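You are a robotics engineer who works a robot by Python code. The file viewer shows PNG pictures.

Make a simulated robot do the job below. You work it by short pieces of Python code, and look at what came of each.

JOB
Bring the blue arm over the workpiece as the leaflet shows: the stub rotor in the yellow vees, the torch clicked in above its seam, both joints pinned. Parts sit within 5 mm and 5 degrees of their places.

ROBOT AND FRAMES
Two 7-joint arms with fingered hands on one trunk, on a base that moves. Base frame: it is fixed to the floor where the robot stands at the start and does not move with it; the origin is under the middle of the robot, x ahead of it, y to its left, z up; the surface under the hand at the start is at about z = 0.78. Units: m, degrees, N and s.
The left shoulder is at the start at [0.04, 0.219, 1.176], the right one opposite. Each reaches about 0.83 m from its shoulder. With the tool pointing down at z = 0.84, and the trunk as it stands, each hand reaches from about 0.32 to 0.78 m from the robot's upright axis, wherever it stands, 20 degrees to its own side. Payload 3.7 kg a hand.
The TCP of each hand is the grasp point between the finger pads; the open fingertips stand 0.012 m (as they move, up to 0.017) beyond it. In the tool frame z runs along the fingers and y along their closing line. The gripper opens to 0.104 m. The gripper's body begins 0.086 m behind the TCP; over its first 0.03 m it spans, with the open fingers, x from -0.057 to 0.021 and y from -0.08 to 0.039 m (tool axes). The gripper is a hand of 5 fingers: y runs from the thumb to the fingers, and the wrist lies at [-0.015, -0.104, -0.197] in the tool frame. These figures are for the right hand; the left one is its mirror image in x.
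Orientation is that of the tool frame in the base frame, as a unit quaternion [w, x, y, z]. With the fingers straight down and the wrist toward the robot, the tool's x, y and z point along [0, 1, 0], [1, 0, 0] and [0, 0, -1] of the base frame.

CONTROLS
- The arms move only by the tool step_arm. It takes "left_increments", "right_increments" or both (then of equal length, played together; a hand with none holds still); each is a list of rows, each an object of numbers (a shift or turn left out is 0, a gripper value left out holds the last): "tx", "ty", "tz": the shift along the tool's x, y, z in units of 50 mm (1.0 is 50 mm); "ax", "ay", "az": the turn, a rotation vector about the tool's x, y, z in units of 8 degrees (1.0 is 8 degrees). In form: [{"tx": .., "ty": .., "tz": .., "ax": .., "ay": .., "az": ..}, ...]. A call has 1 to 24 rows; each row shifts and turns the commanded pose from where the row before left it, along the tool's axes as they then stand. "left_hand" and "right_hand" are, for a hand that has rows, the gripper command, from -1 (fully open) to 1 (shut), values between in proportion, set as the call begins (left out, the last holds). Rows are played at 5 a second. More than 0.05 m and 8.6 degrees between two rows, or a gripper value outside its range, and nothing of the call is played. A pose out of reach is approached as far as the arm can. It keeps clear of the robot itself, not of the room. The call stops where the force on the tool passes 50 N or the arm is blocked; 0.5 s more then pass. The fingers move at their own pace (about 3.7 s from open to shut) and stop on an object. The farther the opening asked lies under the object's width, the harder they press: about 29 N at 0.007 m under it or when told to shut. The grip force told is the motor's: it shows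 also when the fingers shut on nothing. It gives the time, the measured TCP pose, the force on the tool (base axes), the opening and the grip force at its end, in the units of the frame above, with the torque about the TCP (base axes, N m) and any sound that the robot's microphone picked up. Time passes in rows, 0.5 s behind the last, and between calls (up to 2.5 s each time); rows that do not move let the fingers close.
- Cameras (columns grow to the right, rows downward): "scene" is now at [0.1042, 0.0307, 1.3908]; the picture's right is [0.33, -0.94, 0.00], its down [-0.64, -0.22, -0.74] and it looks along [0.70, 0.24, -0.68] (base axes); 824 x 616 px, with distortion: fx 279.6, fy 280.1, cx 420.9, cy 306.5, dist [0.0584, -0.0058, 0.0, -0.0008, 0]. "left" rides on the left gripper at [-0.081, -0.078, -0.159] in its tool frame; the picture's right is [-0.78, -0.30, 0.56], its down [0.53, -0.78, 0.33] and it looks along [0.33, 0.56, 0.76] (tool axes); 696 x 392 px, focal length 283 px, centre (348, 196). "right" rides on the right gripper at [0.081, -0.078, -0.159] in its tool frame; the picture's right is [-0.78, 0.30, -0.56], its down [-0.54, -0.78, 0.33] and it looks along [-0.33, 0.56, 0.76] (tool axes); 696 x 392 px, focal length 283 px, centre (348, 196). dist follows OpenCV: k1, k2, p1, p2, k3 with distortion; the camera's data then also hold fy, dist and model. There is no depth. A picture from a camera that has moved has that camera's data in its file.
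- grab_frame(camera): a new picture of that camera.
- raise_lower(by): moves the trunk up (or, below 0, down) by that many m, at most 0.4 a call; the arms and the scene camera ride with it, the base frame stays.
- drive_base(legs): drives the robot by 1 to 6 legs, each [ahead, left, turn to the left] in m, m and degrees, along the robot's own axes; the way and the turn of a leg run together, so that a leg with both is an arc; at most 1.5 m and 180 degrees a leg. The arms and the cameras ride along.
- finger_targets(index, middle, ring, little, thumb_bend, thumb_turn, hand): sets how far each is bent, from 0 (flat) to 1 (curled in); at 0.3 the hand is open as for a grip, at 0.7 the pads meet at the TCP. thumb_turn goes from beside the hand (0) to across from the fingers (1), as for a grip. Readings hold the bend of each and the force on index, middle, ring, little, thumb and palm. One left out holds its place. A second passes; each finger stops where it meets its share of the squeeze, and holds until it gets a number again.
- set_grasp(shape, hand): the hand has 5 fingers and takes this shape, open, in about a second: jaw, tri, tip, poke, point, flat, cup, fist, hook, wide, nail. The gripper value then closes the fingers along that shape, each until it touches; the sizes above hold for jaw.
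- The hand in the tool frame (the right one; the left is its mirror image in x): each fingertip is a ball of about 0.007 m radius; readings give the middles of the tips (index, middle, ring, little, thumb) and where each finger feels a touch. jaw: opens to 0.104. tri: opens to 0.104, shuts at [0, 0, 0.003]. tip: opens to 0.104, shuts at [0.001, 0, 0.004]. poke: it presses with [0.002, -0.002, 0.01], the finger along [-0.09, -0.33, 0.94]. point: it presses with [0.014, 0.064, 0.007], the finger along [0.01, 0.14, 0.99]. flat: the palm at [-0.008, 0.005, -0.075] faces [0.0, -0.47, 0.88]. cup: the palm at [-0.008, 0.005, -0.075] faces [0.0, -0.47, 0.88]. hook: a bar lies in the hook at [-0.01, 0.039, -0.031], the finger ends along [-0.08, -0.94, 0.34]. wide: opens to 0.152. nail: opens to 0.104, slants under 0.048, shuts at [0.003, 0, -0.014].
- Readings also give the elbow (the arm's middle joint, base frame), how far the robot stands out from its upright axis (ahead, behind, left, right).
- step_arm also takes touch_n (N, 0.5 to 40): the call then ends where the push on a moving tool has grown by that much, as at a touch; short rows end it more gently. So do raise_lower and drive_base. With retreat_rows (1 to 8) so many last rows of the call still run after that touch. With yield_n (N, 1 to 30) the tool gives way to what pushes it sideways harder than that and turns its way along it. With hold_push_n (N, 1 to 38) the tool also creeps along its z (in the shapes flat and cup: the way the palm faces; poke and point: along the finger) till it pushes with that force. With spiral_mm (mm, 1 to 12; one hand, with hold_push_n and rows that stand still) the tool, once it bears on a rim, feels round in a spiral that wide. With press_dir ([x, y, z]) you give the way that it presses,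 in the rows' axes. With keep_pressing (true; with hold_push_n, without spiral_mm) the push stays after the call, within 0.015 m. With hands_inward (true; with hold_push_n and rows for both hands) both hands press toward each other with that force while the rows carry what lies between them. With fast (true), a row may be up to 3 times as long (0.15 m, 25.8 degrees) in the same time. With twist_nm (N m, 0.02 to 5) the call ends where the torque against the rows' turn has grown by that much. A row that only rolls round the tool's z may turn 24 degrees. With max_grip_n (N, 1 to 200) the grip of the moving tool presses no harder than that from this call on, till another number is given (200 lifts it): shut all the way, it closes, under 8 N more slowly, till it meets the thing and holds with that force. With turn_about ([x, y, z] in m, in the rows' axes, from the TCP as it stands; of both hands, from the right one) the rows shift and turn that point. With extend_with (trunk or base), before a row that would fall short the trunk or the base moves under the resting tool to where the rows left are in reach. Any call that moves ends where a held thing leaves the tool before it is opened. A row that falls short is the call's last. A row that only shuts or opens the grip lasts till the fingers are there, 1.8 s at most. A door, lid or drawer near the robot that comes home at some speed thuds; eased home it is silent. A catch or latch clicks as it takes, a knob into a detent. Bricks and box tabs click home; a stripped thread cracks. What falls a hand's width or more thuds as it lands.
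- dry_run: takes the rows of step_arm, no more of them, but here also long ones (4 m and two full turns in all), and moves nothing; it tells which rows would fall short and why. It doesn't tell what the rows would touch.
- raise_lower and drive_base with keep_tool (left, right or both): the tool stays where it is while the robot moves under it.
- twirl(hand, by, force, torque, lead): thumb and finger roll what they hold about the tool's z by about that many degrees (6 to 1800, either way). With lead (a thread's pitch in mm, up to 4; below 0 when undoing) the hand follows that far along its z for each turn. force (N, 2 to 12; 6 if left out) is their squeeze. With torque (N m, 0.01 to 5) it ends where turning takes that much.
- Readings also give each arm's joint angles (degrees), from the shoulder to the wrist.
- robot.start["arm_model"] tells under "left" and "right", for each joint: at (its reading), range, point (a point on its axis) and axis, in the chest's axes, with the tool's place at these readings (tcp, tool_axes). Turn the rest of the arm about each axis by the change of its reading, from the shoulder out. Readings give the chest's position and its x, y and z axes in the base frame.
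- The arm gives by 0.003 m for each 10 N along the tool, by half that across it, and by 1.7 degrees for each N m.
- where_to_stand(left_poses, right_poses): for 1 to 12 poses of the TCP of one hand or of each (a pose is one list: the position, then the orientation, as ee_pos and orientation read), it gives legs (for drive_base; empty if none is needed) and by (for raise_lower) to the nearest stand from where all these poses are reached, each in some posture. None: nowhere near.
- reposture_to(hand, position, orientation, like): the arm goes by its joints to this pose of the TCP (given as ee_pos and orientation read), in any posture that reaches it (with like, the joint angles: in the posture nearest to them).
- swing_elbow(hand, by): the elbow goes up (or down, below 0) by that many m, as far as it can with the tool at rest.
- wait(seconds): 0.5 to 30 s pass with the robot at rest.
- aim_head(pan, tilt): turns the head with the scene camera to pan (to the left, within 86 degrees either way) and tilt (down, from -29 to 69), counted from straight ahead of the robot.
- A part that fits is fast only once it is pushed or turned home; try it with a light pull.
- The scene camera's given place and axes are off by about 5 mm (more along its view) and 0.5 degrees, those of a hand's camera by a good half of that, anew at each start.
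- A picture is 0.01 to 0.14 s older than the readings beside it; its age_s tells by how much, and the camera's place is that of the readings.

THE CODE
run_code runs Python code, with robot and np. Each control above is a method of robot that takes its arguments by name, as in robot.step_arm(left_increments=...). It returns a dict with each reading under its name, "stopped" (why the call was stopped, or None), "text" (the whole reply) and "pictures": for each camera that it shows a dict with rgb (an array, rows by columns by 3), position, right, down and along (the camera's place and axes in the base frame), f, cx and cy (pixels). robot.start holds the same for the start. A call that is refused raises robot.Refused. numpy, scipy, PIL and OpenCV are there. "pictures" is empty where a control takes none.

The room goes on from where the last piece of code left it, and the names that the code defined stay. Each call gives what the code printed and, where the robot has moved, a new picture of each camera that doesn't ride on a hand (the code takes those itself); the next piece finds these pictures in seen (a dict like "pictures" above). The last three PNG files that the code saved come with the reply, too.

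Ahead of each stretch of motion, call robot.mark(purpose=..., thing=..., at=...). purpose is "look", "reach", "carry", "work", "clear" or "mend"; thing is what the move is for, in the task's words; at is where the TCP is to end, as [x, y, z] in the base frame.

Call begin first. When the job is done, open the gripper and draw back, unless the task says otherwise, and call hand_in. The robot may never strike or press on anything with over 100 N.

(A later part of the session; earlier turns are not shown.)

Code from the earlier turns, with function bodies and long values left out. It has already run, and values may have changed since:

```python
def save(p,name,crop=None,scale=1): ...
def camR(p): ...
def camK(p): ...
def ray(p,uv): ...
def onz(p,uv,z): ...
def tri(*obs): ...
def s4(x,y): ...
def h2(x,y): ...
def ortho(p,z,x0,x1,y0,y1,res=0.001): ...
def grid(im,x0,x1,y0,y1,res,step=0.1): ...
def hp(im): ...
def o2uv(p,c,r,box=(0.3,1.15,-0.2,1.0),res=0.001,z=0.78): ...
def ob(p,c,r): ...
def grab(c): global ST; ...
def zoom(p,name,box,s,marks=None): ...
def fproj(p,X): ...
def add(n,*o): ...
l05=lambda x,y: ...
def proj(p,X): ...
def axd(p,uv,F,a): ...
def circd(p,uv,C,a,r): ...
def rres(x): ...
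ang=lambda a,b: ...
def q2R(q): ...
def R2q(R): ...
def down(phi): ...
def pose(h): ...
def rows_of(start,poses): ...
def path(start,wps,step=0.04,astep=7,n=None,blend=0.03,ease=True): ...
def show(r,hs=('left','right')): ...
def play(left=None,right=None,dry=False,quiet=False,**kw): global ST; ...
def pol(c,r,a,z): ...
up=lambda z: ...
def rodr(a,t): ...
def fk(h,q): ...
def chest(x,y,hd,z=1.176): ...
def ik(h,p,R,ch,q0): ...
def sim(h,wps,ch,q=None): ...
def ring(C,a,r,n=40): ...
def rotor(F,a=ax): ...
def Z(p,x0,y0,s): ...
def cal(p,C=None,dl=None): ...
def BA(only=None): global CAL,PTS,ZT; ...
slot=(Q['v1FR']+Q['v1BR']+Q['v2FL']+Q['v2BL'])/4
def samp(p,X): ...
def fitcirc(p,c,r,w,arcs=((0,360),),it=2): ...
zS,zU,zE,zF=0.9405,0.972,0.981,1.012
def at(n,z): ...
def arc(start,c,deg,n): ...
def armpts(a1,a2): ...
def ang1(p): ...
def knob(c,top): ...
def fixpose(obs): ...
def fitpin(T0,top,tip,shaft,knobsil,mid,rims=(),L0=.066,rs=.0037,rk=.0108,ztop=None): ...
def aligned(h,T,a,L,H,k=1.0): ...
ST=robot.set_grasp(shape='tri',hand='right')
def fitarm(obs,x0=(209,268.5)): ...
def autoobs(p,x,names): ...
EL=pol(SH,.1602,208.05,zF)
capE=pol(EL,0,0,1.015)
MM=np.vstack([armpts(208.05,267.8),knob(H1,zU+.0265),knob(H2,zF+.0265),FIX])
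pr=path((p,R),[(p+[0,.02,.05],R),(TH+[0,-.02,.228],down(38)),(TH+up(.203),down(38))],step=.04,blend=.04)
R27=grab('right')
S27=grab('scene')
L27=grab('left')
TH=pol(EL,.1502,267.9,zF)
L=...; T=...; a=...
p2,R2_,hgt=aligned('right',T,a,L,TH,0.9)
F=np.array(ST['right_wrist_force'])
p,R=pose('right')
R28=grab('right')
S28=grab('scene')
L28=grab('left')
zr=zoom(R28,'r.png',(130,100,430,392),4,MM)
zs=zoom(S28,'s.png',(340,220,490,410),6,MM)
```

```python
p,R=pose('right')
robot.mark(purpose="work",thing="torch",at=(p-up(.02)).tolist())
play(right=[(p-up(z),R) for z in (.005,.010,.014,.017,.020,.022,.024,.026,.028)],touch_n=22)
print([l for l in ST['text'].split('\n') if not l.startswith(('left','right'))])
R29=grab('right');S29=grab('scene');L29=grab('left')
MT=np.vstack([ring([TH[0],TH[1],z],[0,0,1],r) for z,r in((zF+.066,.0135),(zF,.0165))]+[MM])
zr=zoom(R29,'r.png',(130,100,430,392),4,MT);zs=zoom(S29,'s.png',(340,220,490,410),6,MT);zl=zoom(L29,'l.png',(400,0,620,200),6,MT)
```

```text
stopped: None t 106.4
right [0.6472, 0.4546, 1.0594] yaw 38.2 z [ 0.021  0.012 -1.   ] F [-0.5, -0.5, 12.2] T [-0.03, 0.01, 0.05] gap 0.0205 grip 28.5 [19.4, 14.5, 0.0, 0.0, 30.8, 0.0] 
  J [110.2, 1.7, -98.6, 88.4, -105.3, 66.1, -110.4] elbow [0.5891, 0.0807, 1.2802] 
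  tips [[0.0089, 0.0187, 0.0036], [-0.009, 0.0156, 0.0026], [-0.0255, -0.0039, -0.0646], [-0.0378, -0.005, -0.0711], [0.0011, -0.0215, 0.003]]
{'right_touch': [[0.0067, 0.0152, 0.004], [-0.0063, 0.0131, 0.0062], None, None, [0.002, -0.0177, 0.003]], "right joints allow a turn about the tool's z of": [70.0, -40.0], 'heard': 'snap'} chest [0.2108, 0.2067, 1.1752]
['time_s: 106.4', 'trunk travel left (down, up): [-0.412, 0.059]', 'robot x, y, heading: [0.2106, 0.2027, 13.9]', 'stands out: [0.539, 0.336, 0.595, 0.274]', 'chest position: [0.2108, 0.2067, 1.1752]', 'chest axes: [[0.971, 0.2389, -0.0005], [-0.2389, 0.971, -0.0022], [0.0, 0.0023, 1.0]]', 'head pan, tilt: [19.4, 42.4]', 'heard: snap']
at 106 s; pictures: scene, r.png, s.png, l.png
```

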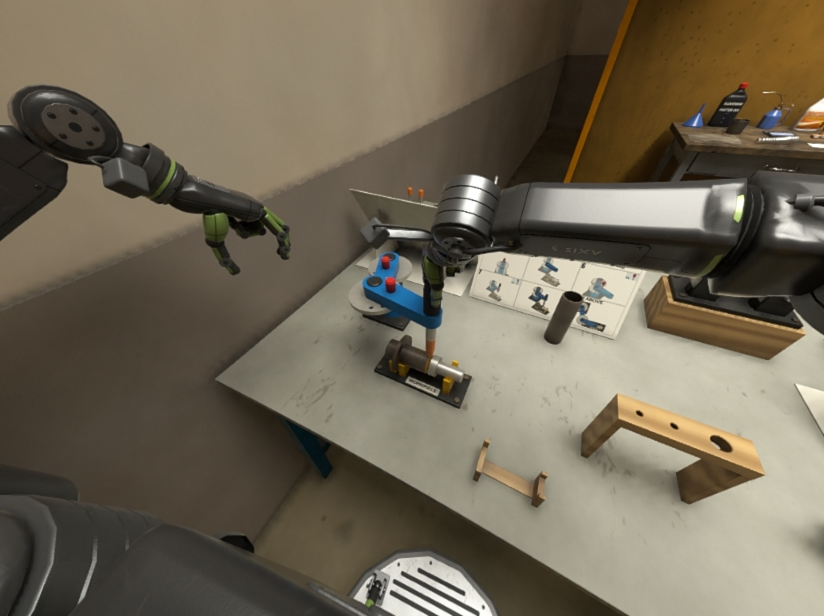

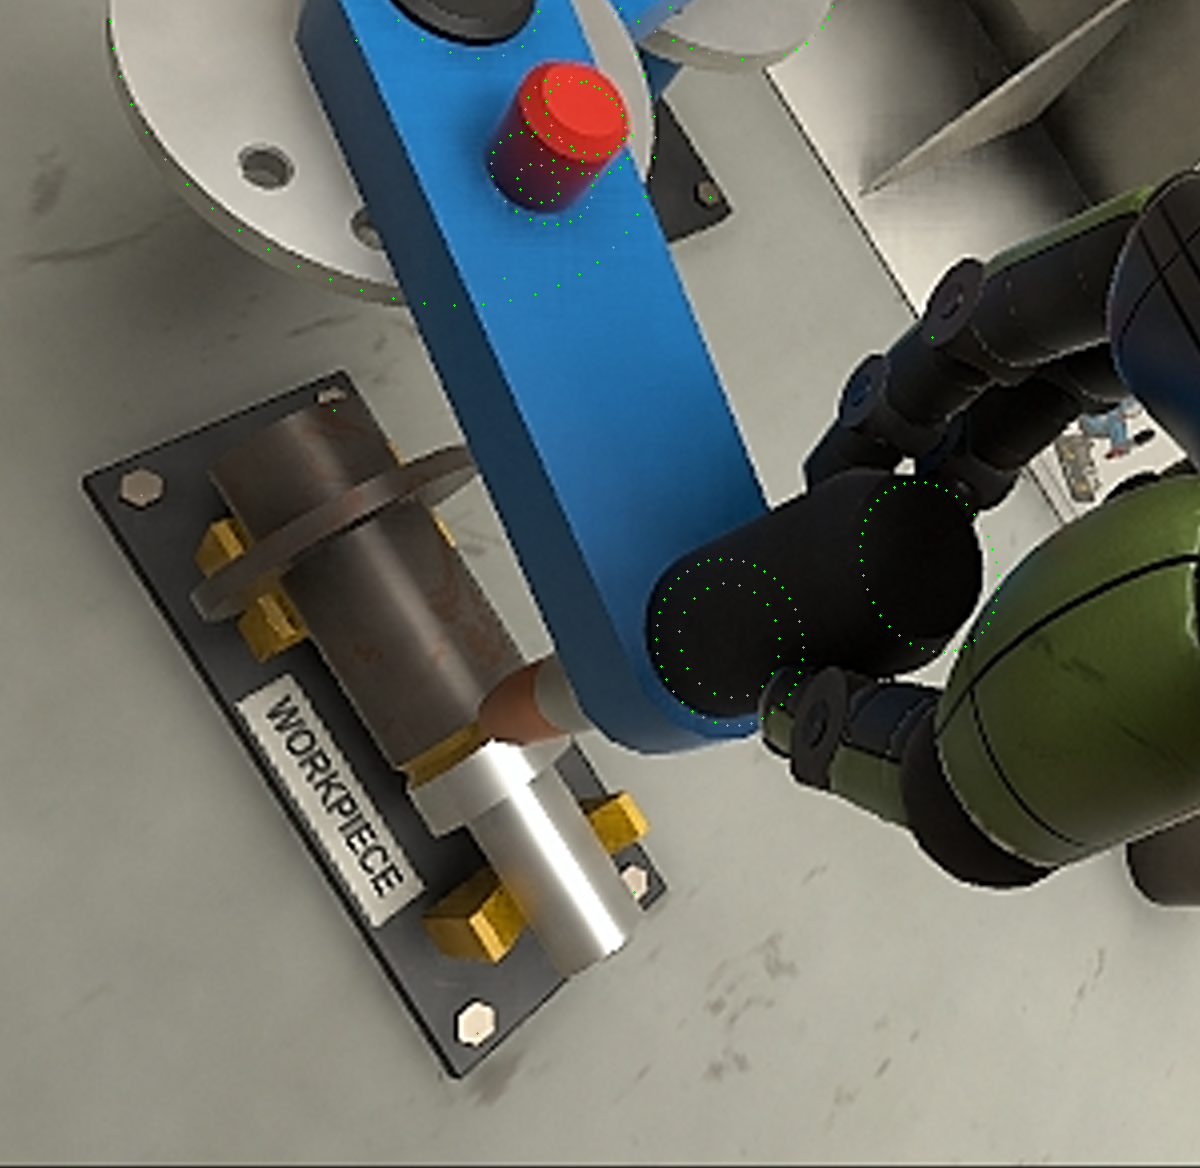

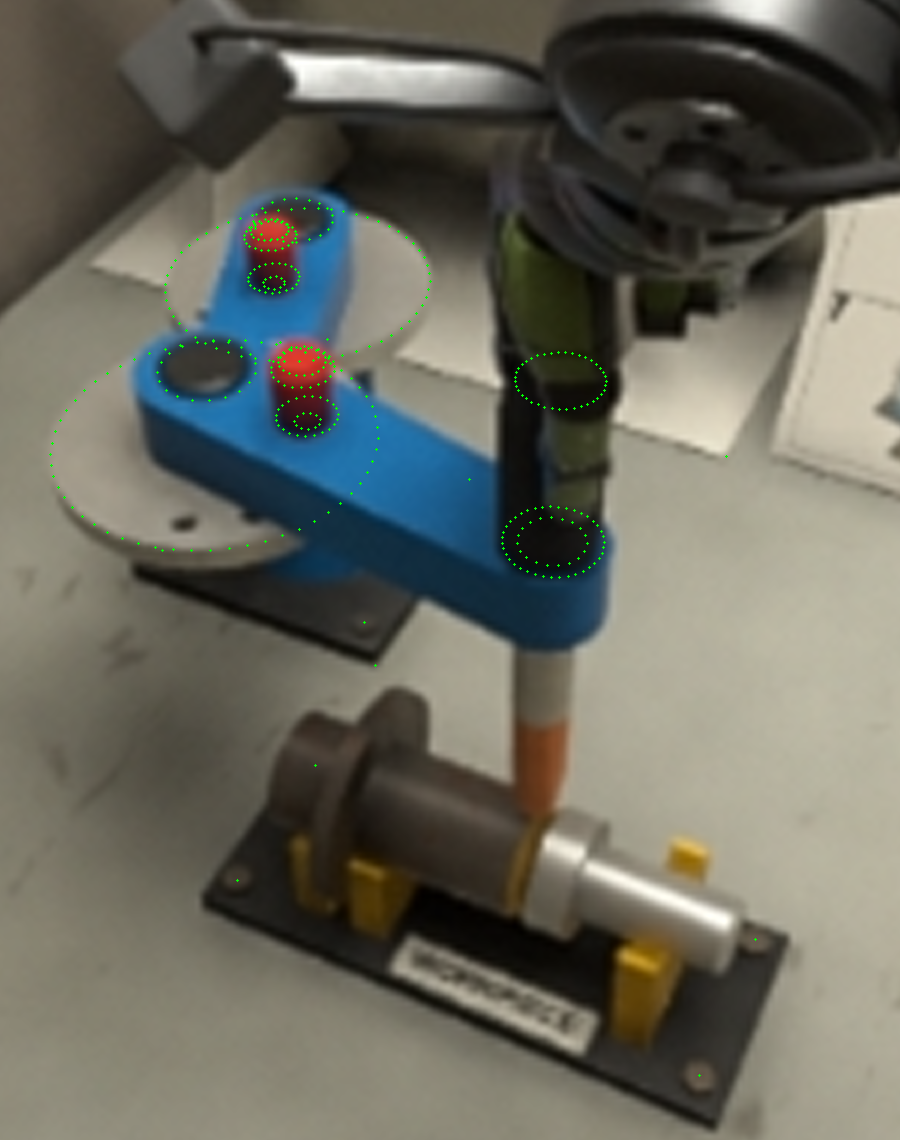

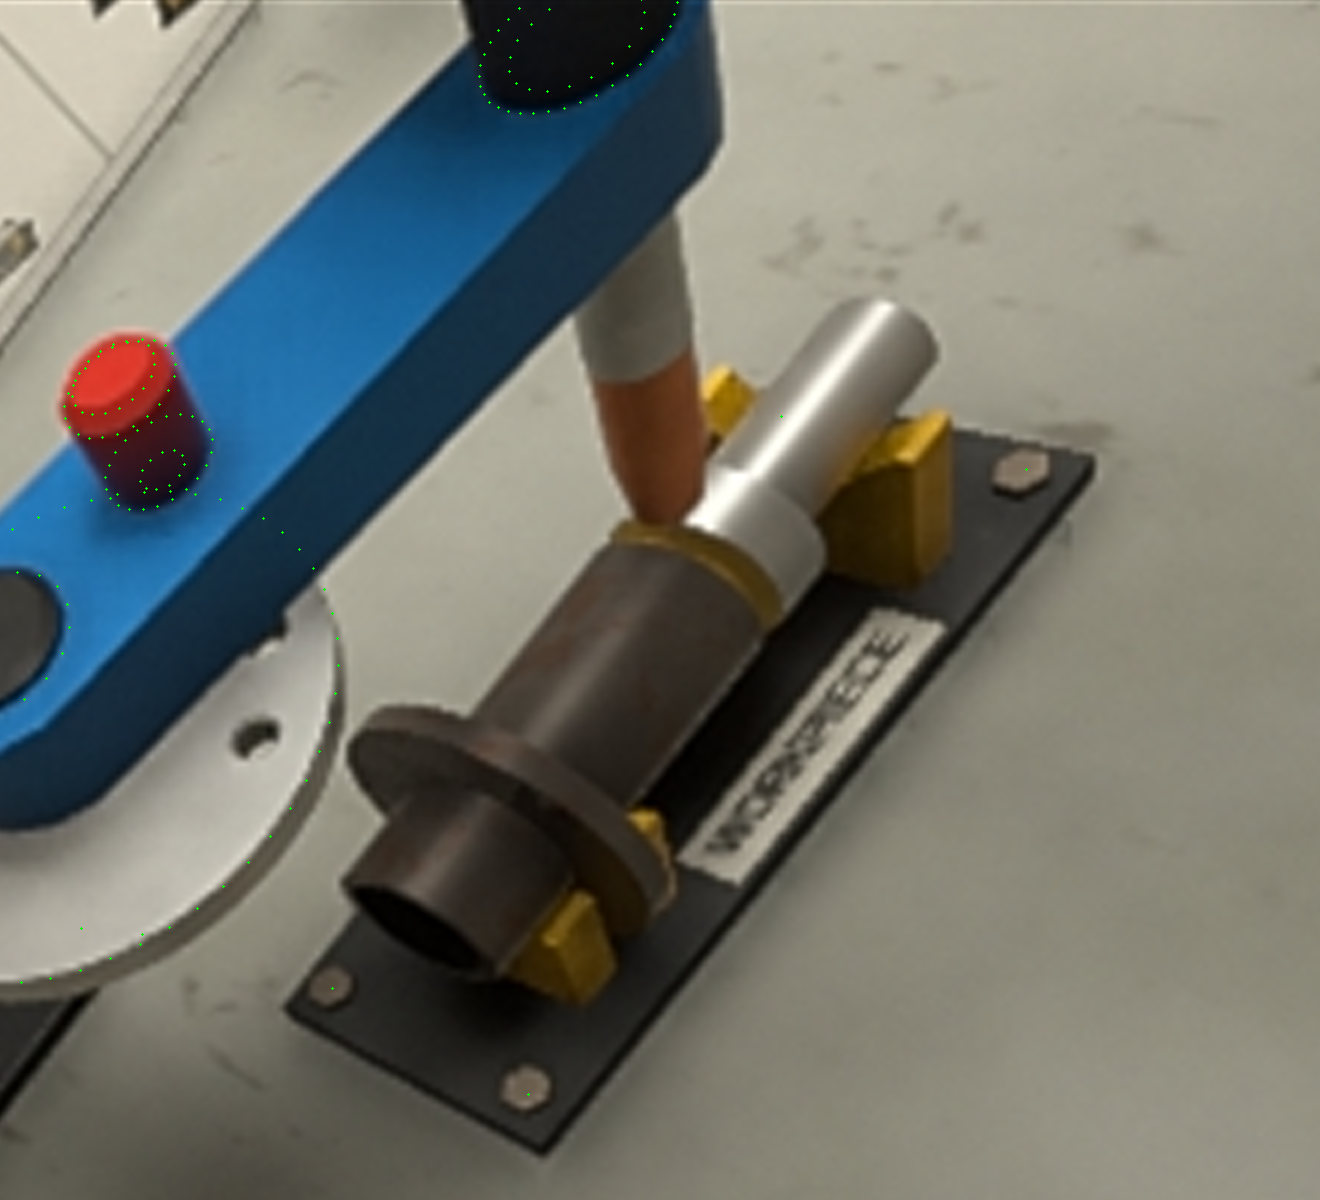

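```python
p,R=pose('right')
play(right=[(p+up(.003),R),(p+up(.006),R),(p+up(.008),R)]+[(p+up(.008),R)]*2)
fz=ST['right_mean force'][2];k=(12.2-fz)/.008;d=float(np.clip((fz+6.5)/k,0,.006));print(fz,k,d)
if d>.0005:
    p,R=pose('right');play(right=[(p+up(d/2),R)]+[(p+up(d),R)]*4)
L30=grab('left');zl=zoom(L30,'l.png',(400,0,620,200),6,MT)
```

```text
stopped: None t 107.5
right [0.6474, 0.4548, 1.0599] yaw 38.1 z [ 0.013  0.005 -1.   ] F [-0.6, -3.2, -0.8] T [-0.04, 0.01, -0.02] gap 0.0202 grip 29.0 [18.9, 13.7, 0.1, 0.1, 29.2, 0.1] 
  J [110.4, 1.4, -98.4, 88.0, -104.6, 66.6, -110.8] elbow [0.5923, 0.0839, 1.2846] 
  tips [[0.0089, 0.0187, 0.0036], [-0.0085, 0.0158, 0.004], [-0.0255, -0.0039, -0.0646], [-0.0378, -0.005, -0.0711], [0.0011, -0.0215, 0.003]]
{'left_mean force': [-0.03, -0.11, 0.37], 'right_mean force': [-0.18, -2.6, -1.05], 'right_touch': [[0.0089, 0.0147, 0.0039], [-0.0054, 0.0133, 0.0057], None, None, [0.0001, -0.0182, 0.0024]], "right joints allow a turn about the tool's z of": [60.0, -40.0]} chest [0.2132, 0.2062, 1.1754]
-1.05 1656.25 0.003290566037735849
stopped: None t 108.6
right [0.6457, 0.4552, 1.0595] yaw 38.0 z [ 0.012  0.005 -1.   ] F [-0.7, -2.3, -7.7] T [-0.05, -0.05, 0.0] gap 0.0201 grip 28.9 [18.5, 13.0, 0.0, 0.1, 28.6, 0.0] 
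  J [110.5, 1.4, -98.4, 88.1, -104.6, 66.7, -110.7] elbow [0.5891, 0.0851, 1.2819] 
  tips [[0.0089, 0.0187, 0.0036], [-0.0085, 0.0158, 0.004], [-0.0255, -0.0039, -0.0646], [-0.0378, -0.005, -0.0711], [0.0011, -0.0215, 0.003]]
{'left_mean force': [0.09, 0.21, 0.16], 'right_mean force': [-0.61, -2.66, -6.55], 'right_touch': [[0.0081, 0.0146, 0.0036], [-0.0061, 0.0132, 0.0062], None, None, [0.0011, -0.0177, 0.0033]], "right joints allow a turn about the tool's z of": [60.0, -40.0]} chest [0.2137, 0.2076, 1.1746]
at 109 s; pictures: scene, l.png
```

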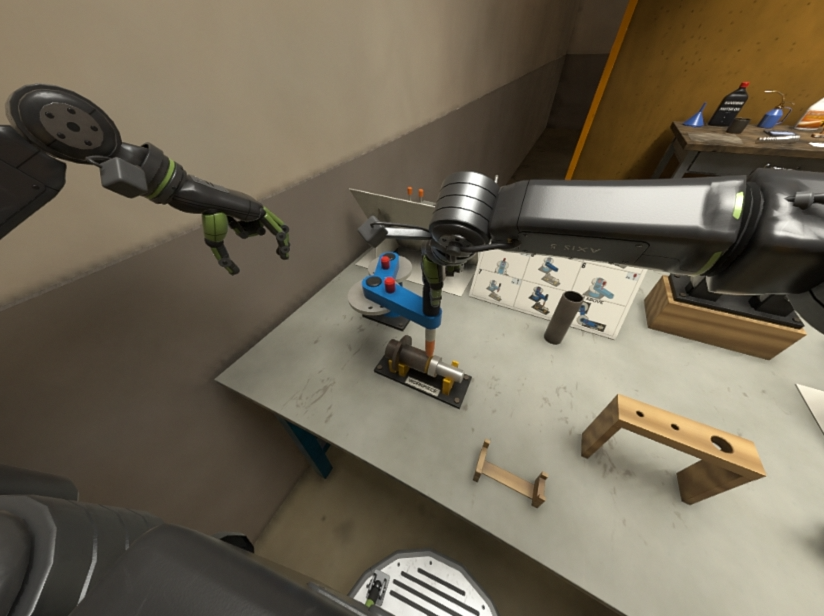

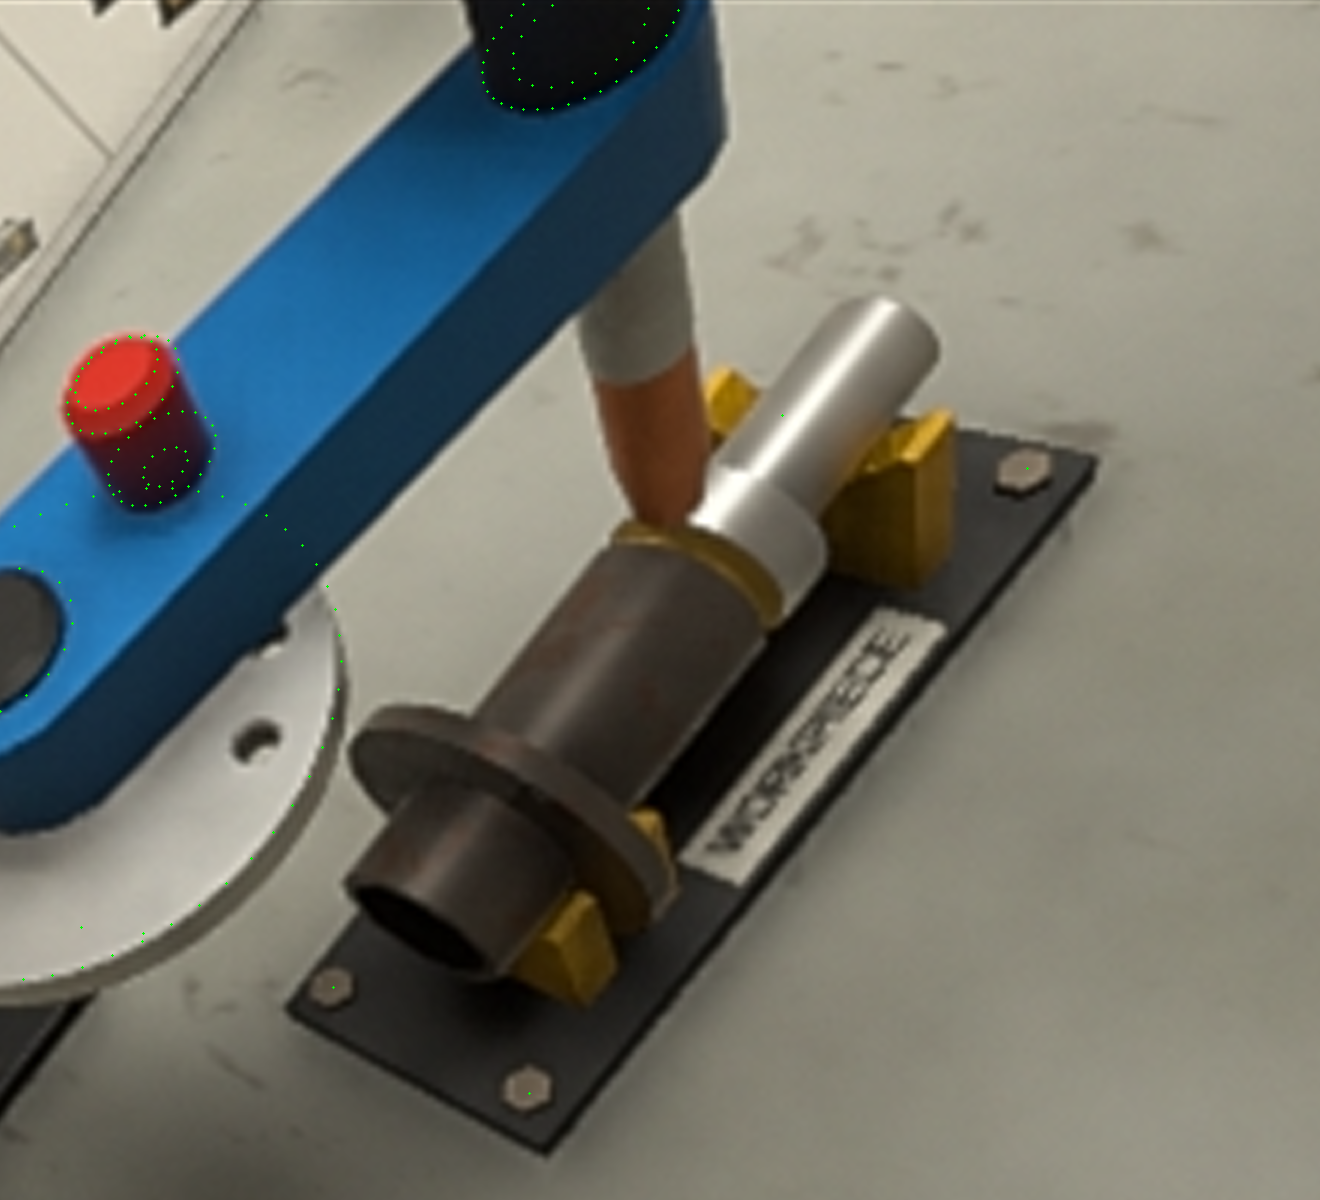

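```python
p,R=pose('right');END=np.array([0.62,0.16,1.13])
robot.mark(purpose="clear",thing="torch",at=END.tolist())
play(right=[(p-up(.003),R)]*3+[(p+up(.002),R),(p+up(.02),R),(p+up(.045),R)],right_hand=0.0)
assert ST['stopped'] is None and ST['right_finger_gap']>.04
p,R=pose('right')
play(right=path((p,R),[(p+[0,-.01,.025],R),(END,down(20))],step=.042))
R31=grab('right');S31=grab('scene');L31=grab('left')
MF=np.vstack([MT,rotor(np.array([slot[0],slot[1],.839]))])
zs=zoom(S31,'s.png',(340,235,490,415),7,MF);zl=zoom(L31,'l.png',(300,0,620,240),5,MF)
```

```text
stopped: None t 110.4
right [0.6448, 0.4545, 1.1068] yaw 38.0 z [ 0.012  0.005 -1.   ] F [-0.8, 0.2, 0.1] T [-0.04, 0.02, 0.04] gap 0.0525 grip 0.1 [0.0, 0.0, 0.1, 0.0, 0.0, 0.1] 
  J [114.1, 1.8, -94.7, 85.6, -99.7, 69.7, -115.0] elbow [0.5813, 0.0807, 1.3032] 
  tips [[0.0089, 0.034, 0.0036], [-0.0089, 0.0336, 0.0041], [-0.0247, -0.0069, -0.0562], [-0.0368, -0.0081, -0.0624], [0.0004, -0.0358, 0.0032]]
{"right joints allow a turn about the tool's z of": [60.0, -40.0]} chest [0.2132, 0.2078, 1.1747]
stopped: None t 113.4
right [0.6208, 0.1615, 1.1265] yaw 19.9 z [ 0.002  0.006 -1.   ] F [0.0, 0.4, 0.6] T [0.0, 0.01, -0.01] gap 0.0525 grip 0.0 [0.0, 0.1, 0.0, 0.1, 0.1, 0.0] 
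  J [125.3, 50.7, -94.3, 131.2, -93.9, 82.6, -104.0] elbow [0.531, -0.1813, 1.3001] 
  tips [[0.0089, 0.034, 0.0036], [-0.0089, 0.0336, 0.0041], [-0.0247, -0.0069, -0.0562], [-0.0362, -0.008, -0.0626], [0.0004, -0.0358, 0.0032]]
{"right joints allow a turn about the tool's z of": [310.0, -50.0]} chest [0.2127, 0.2044, 1.175]
at 113 s; pictures: scene, s.png, l.png
```

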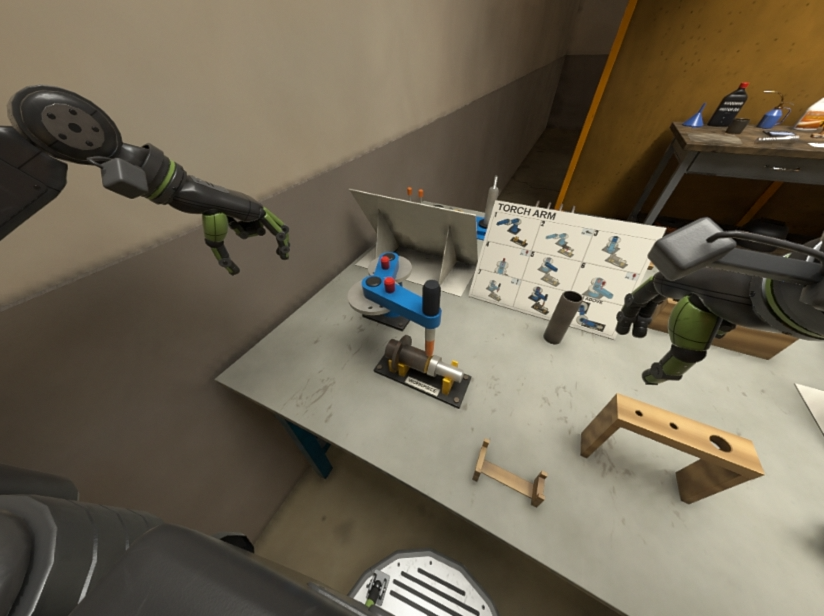

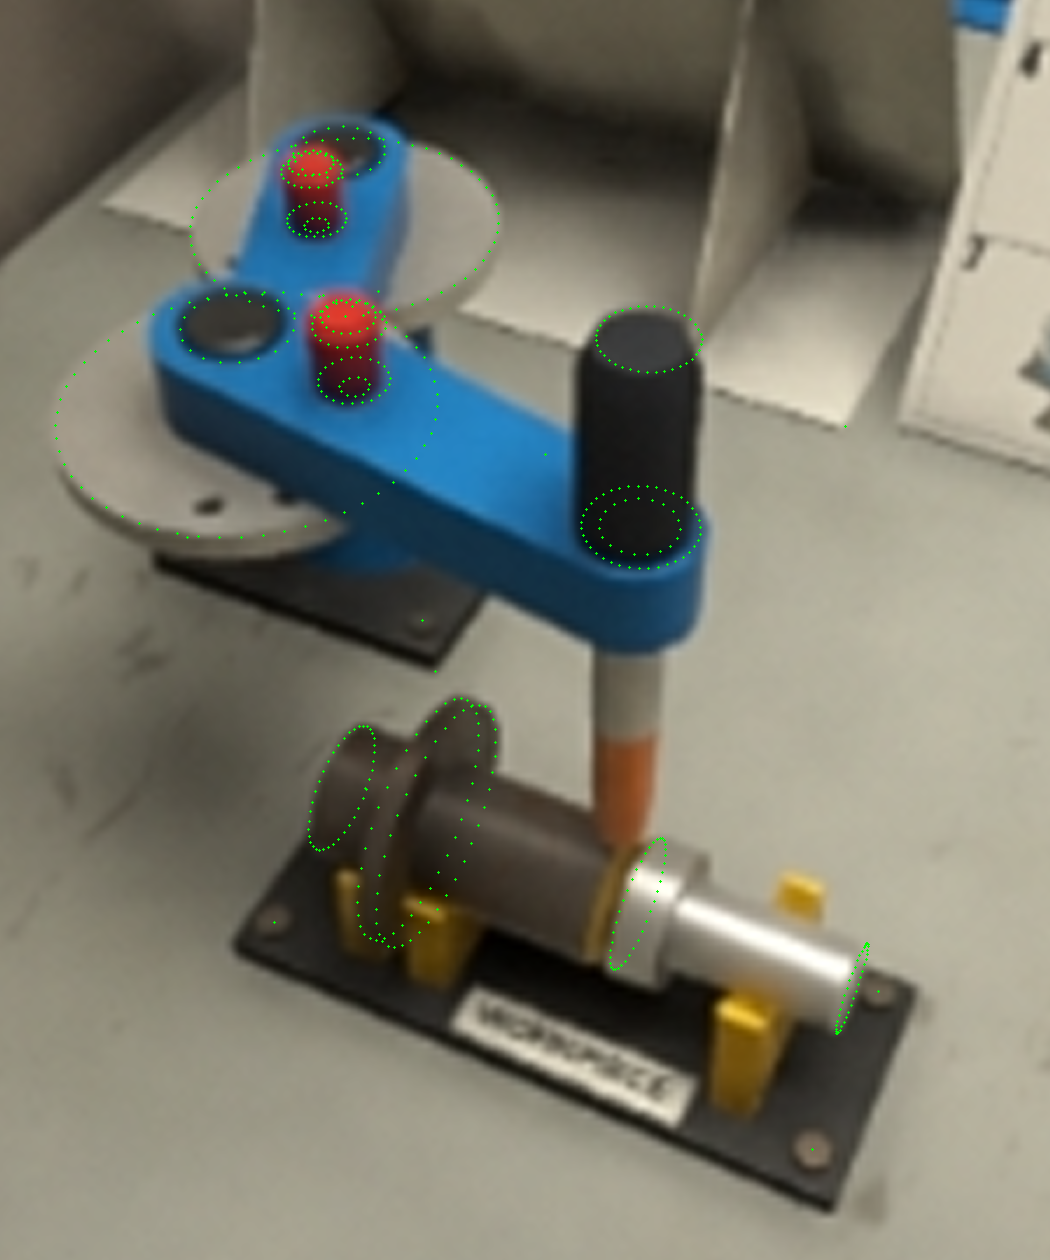

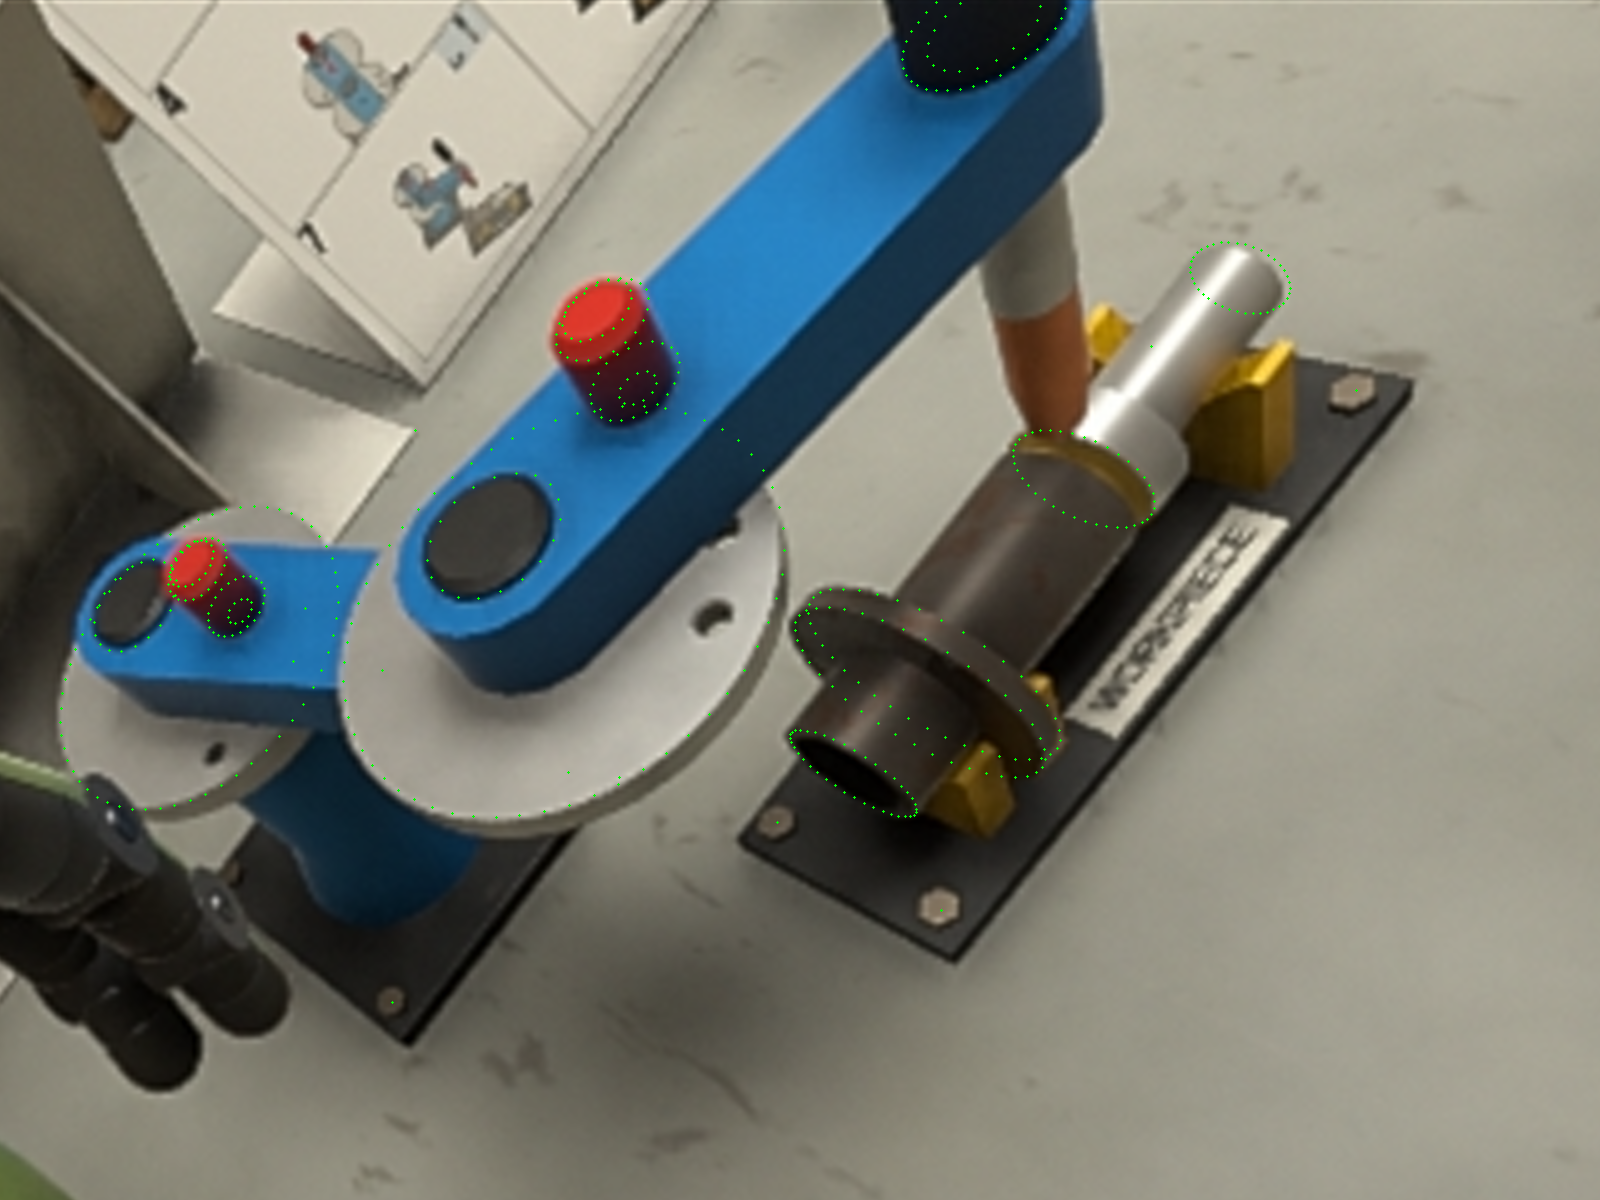

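Request:
hand_in()

```text
Handed in.
```

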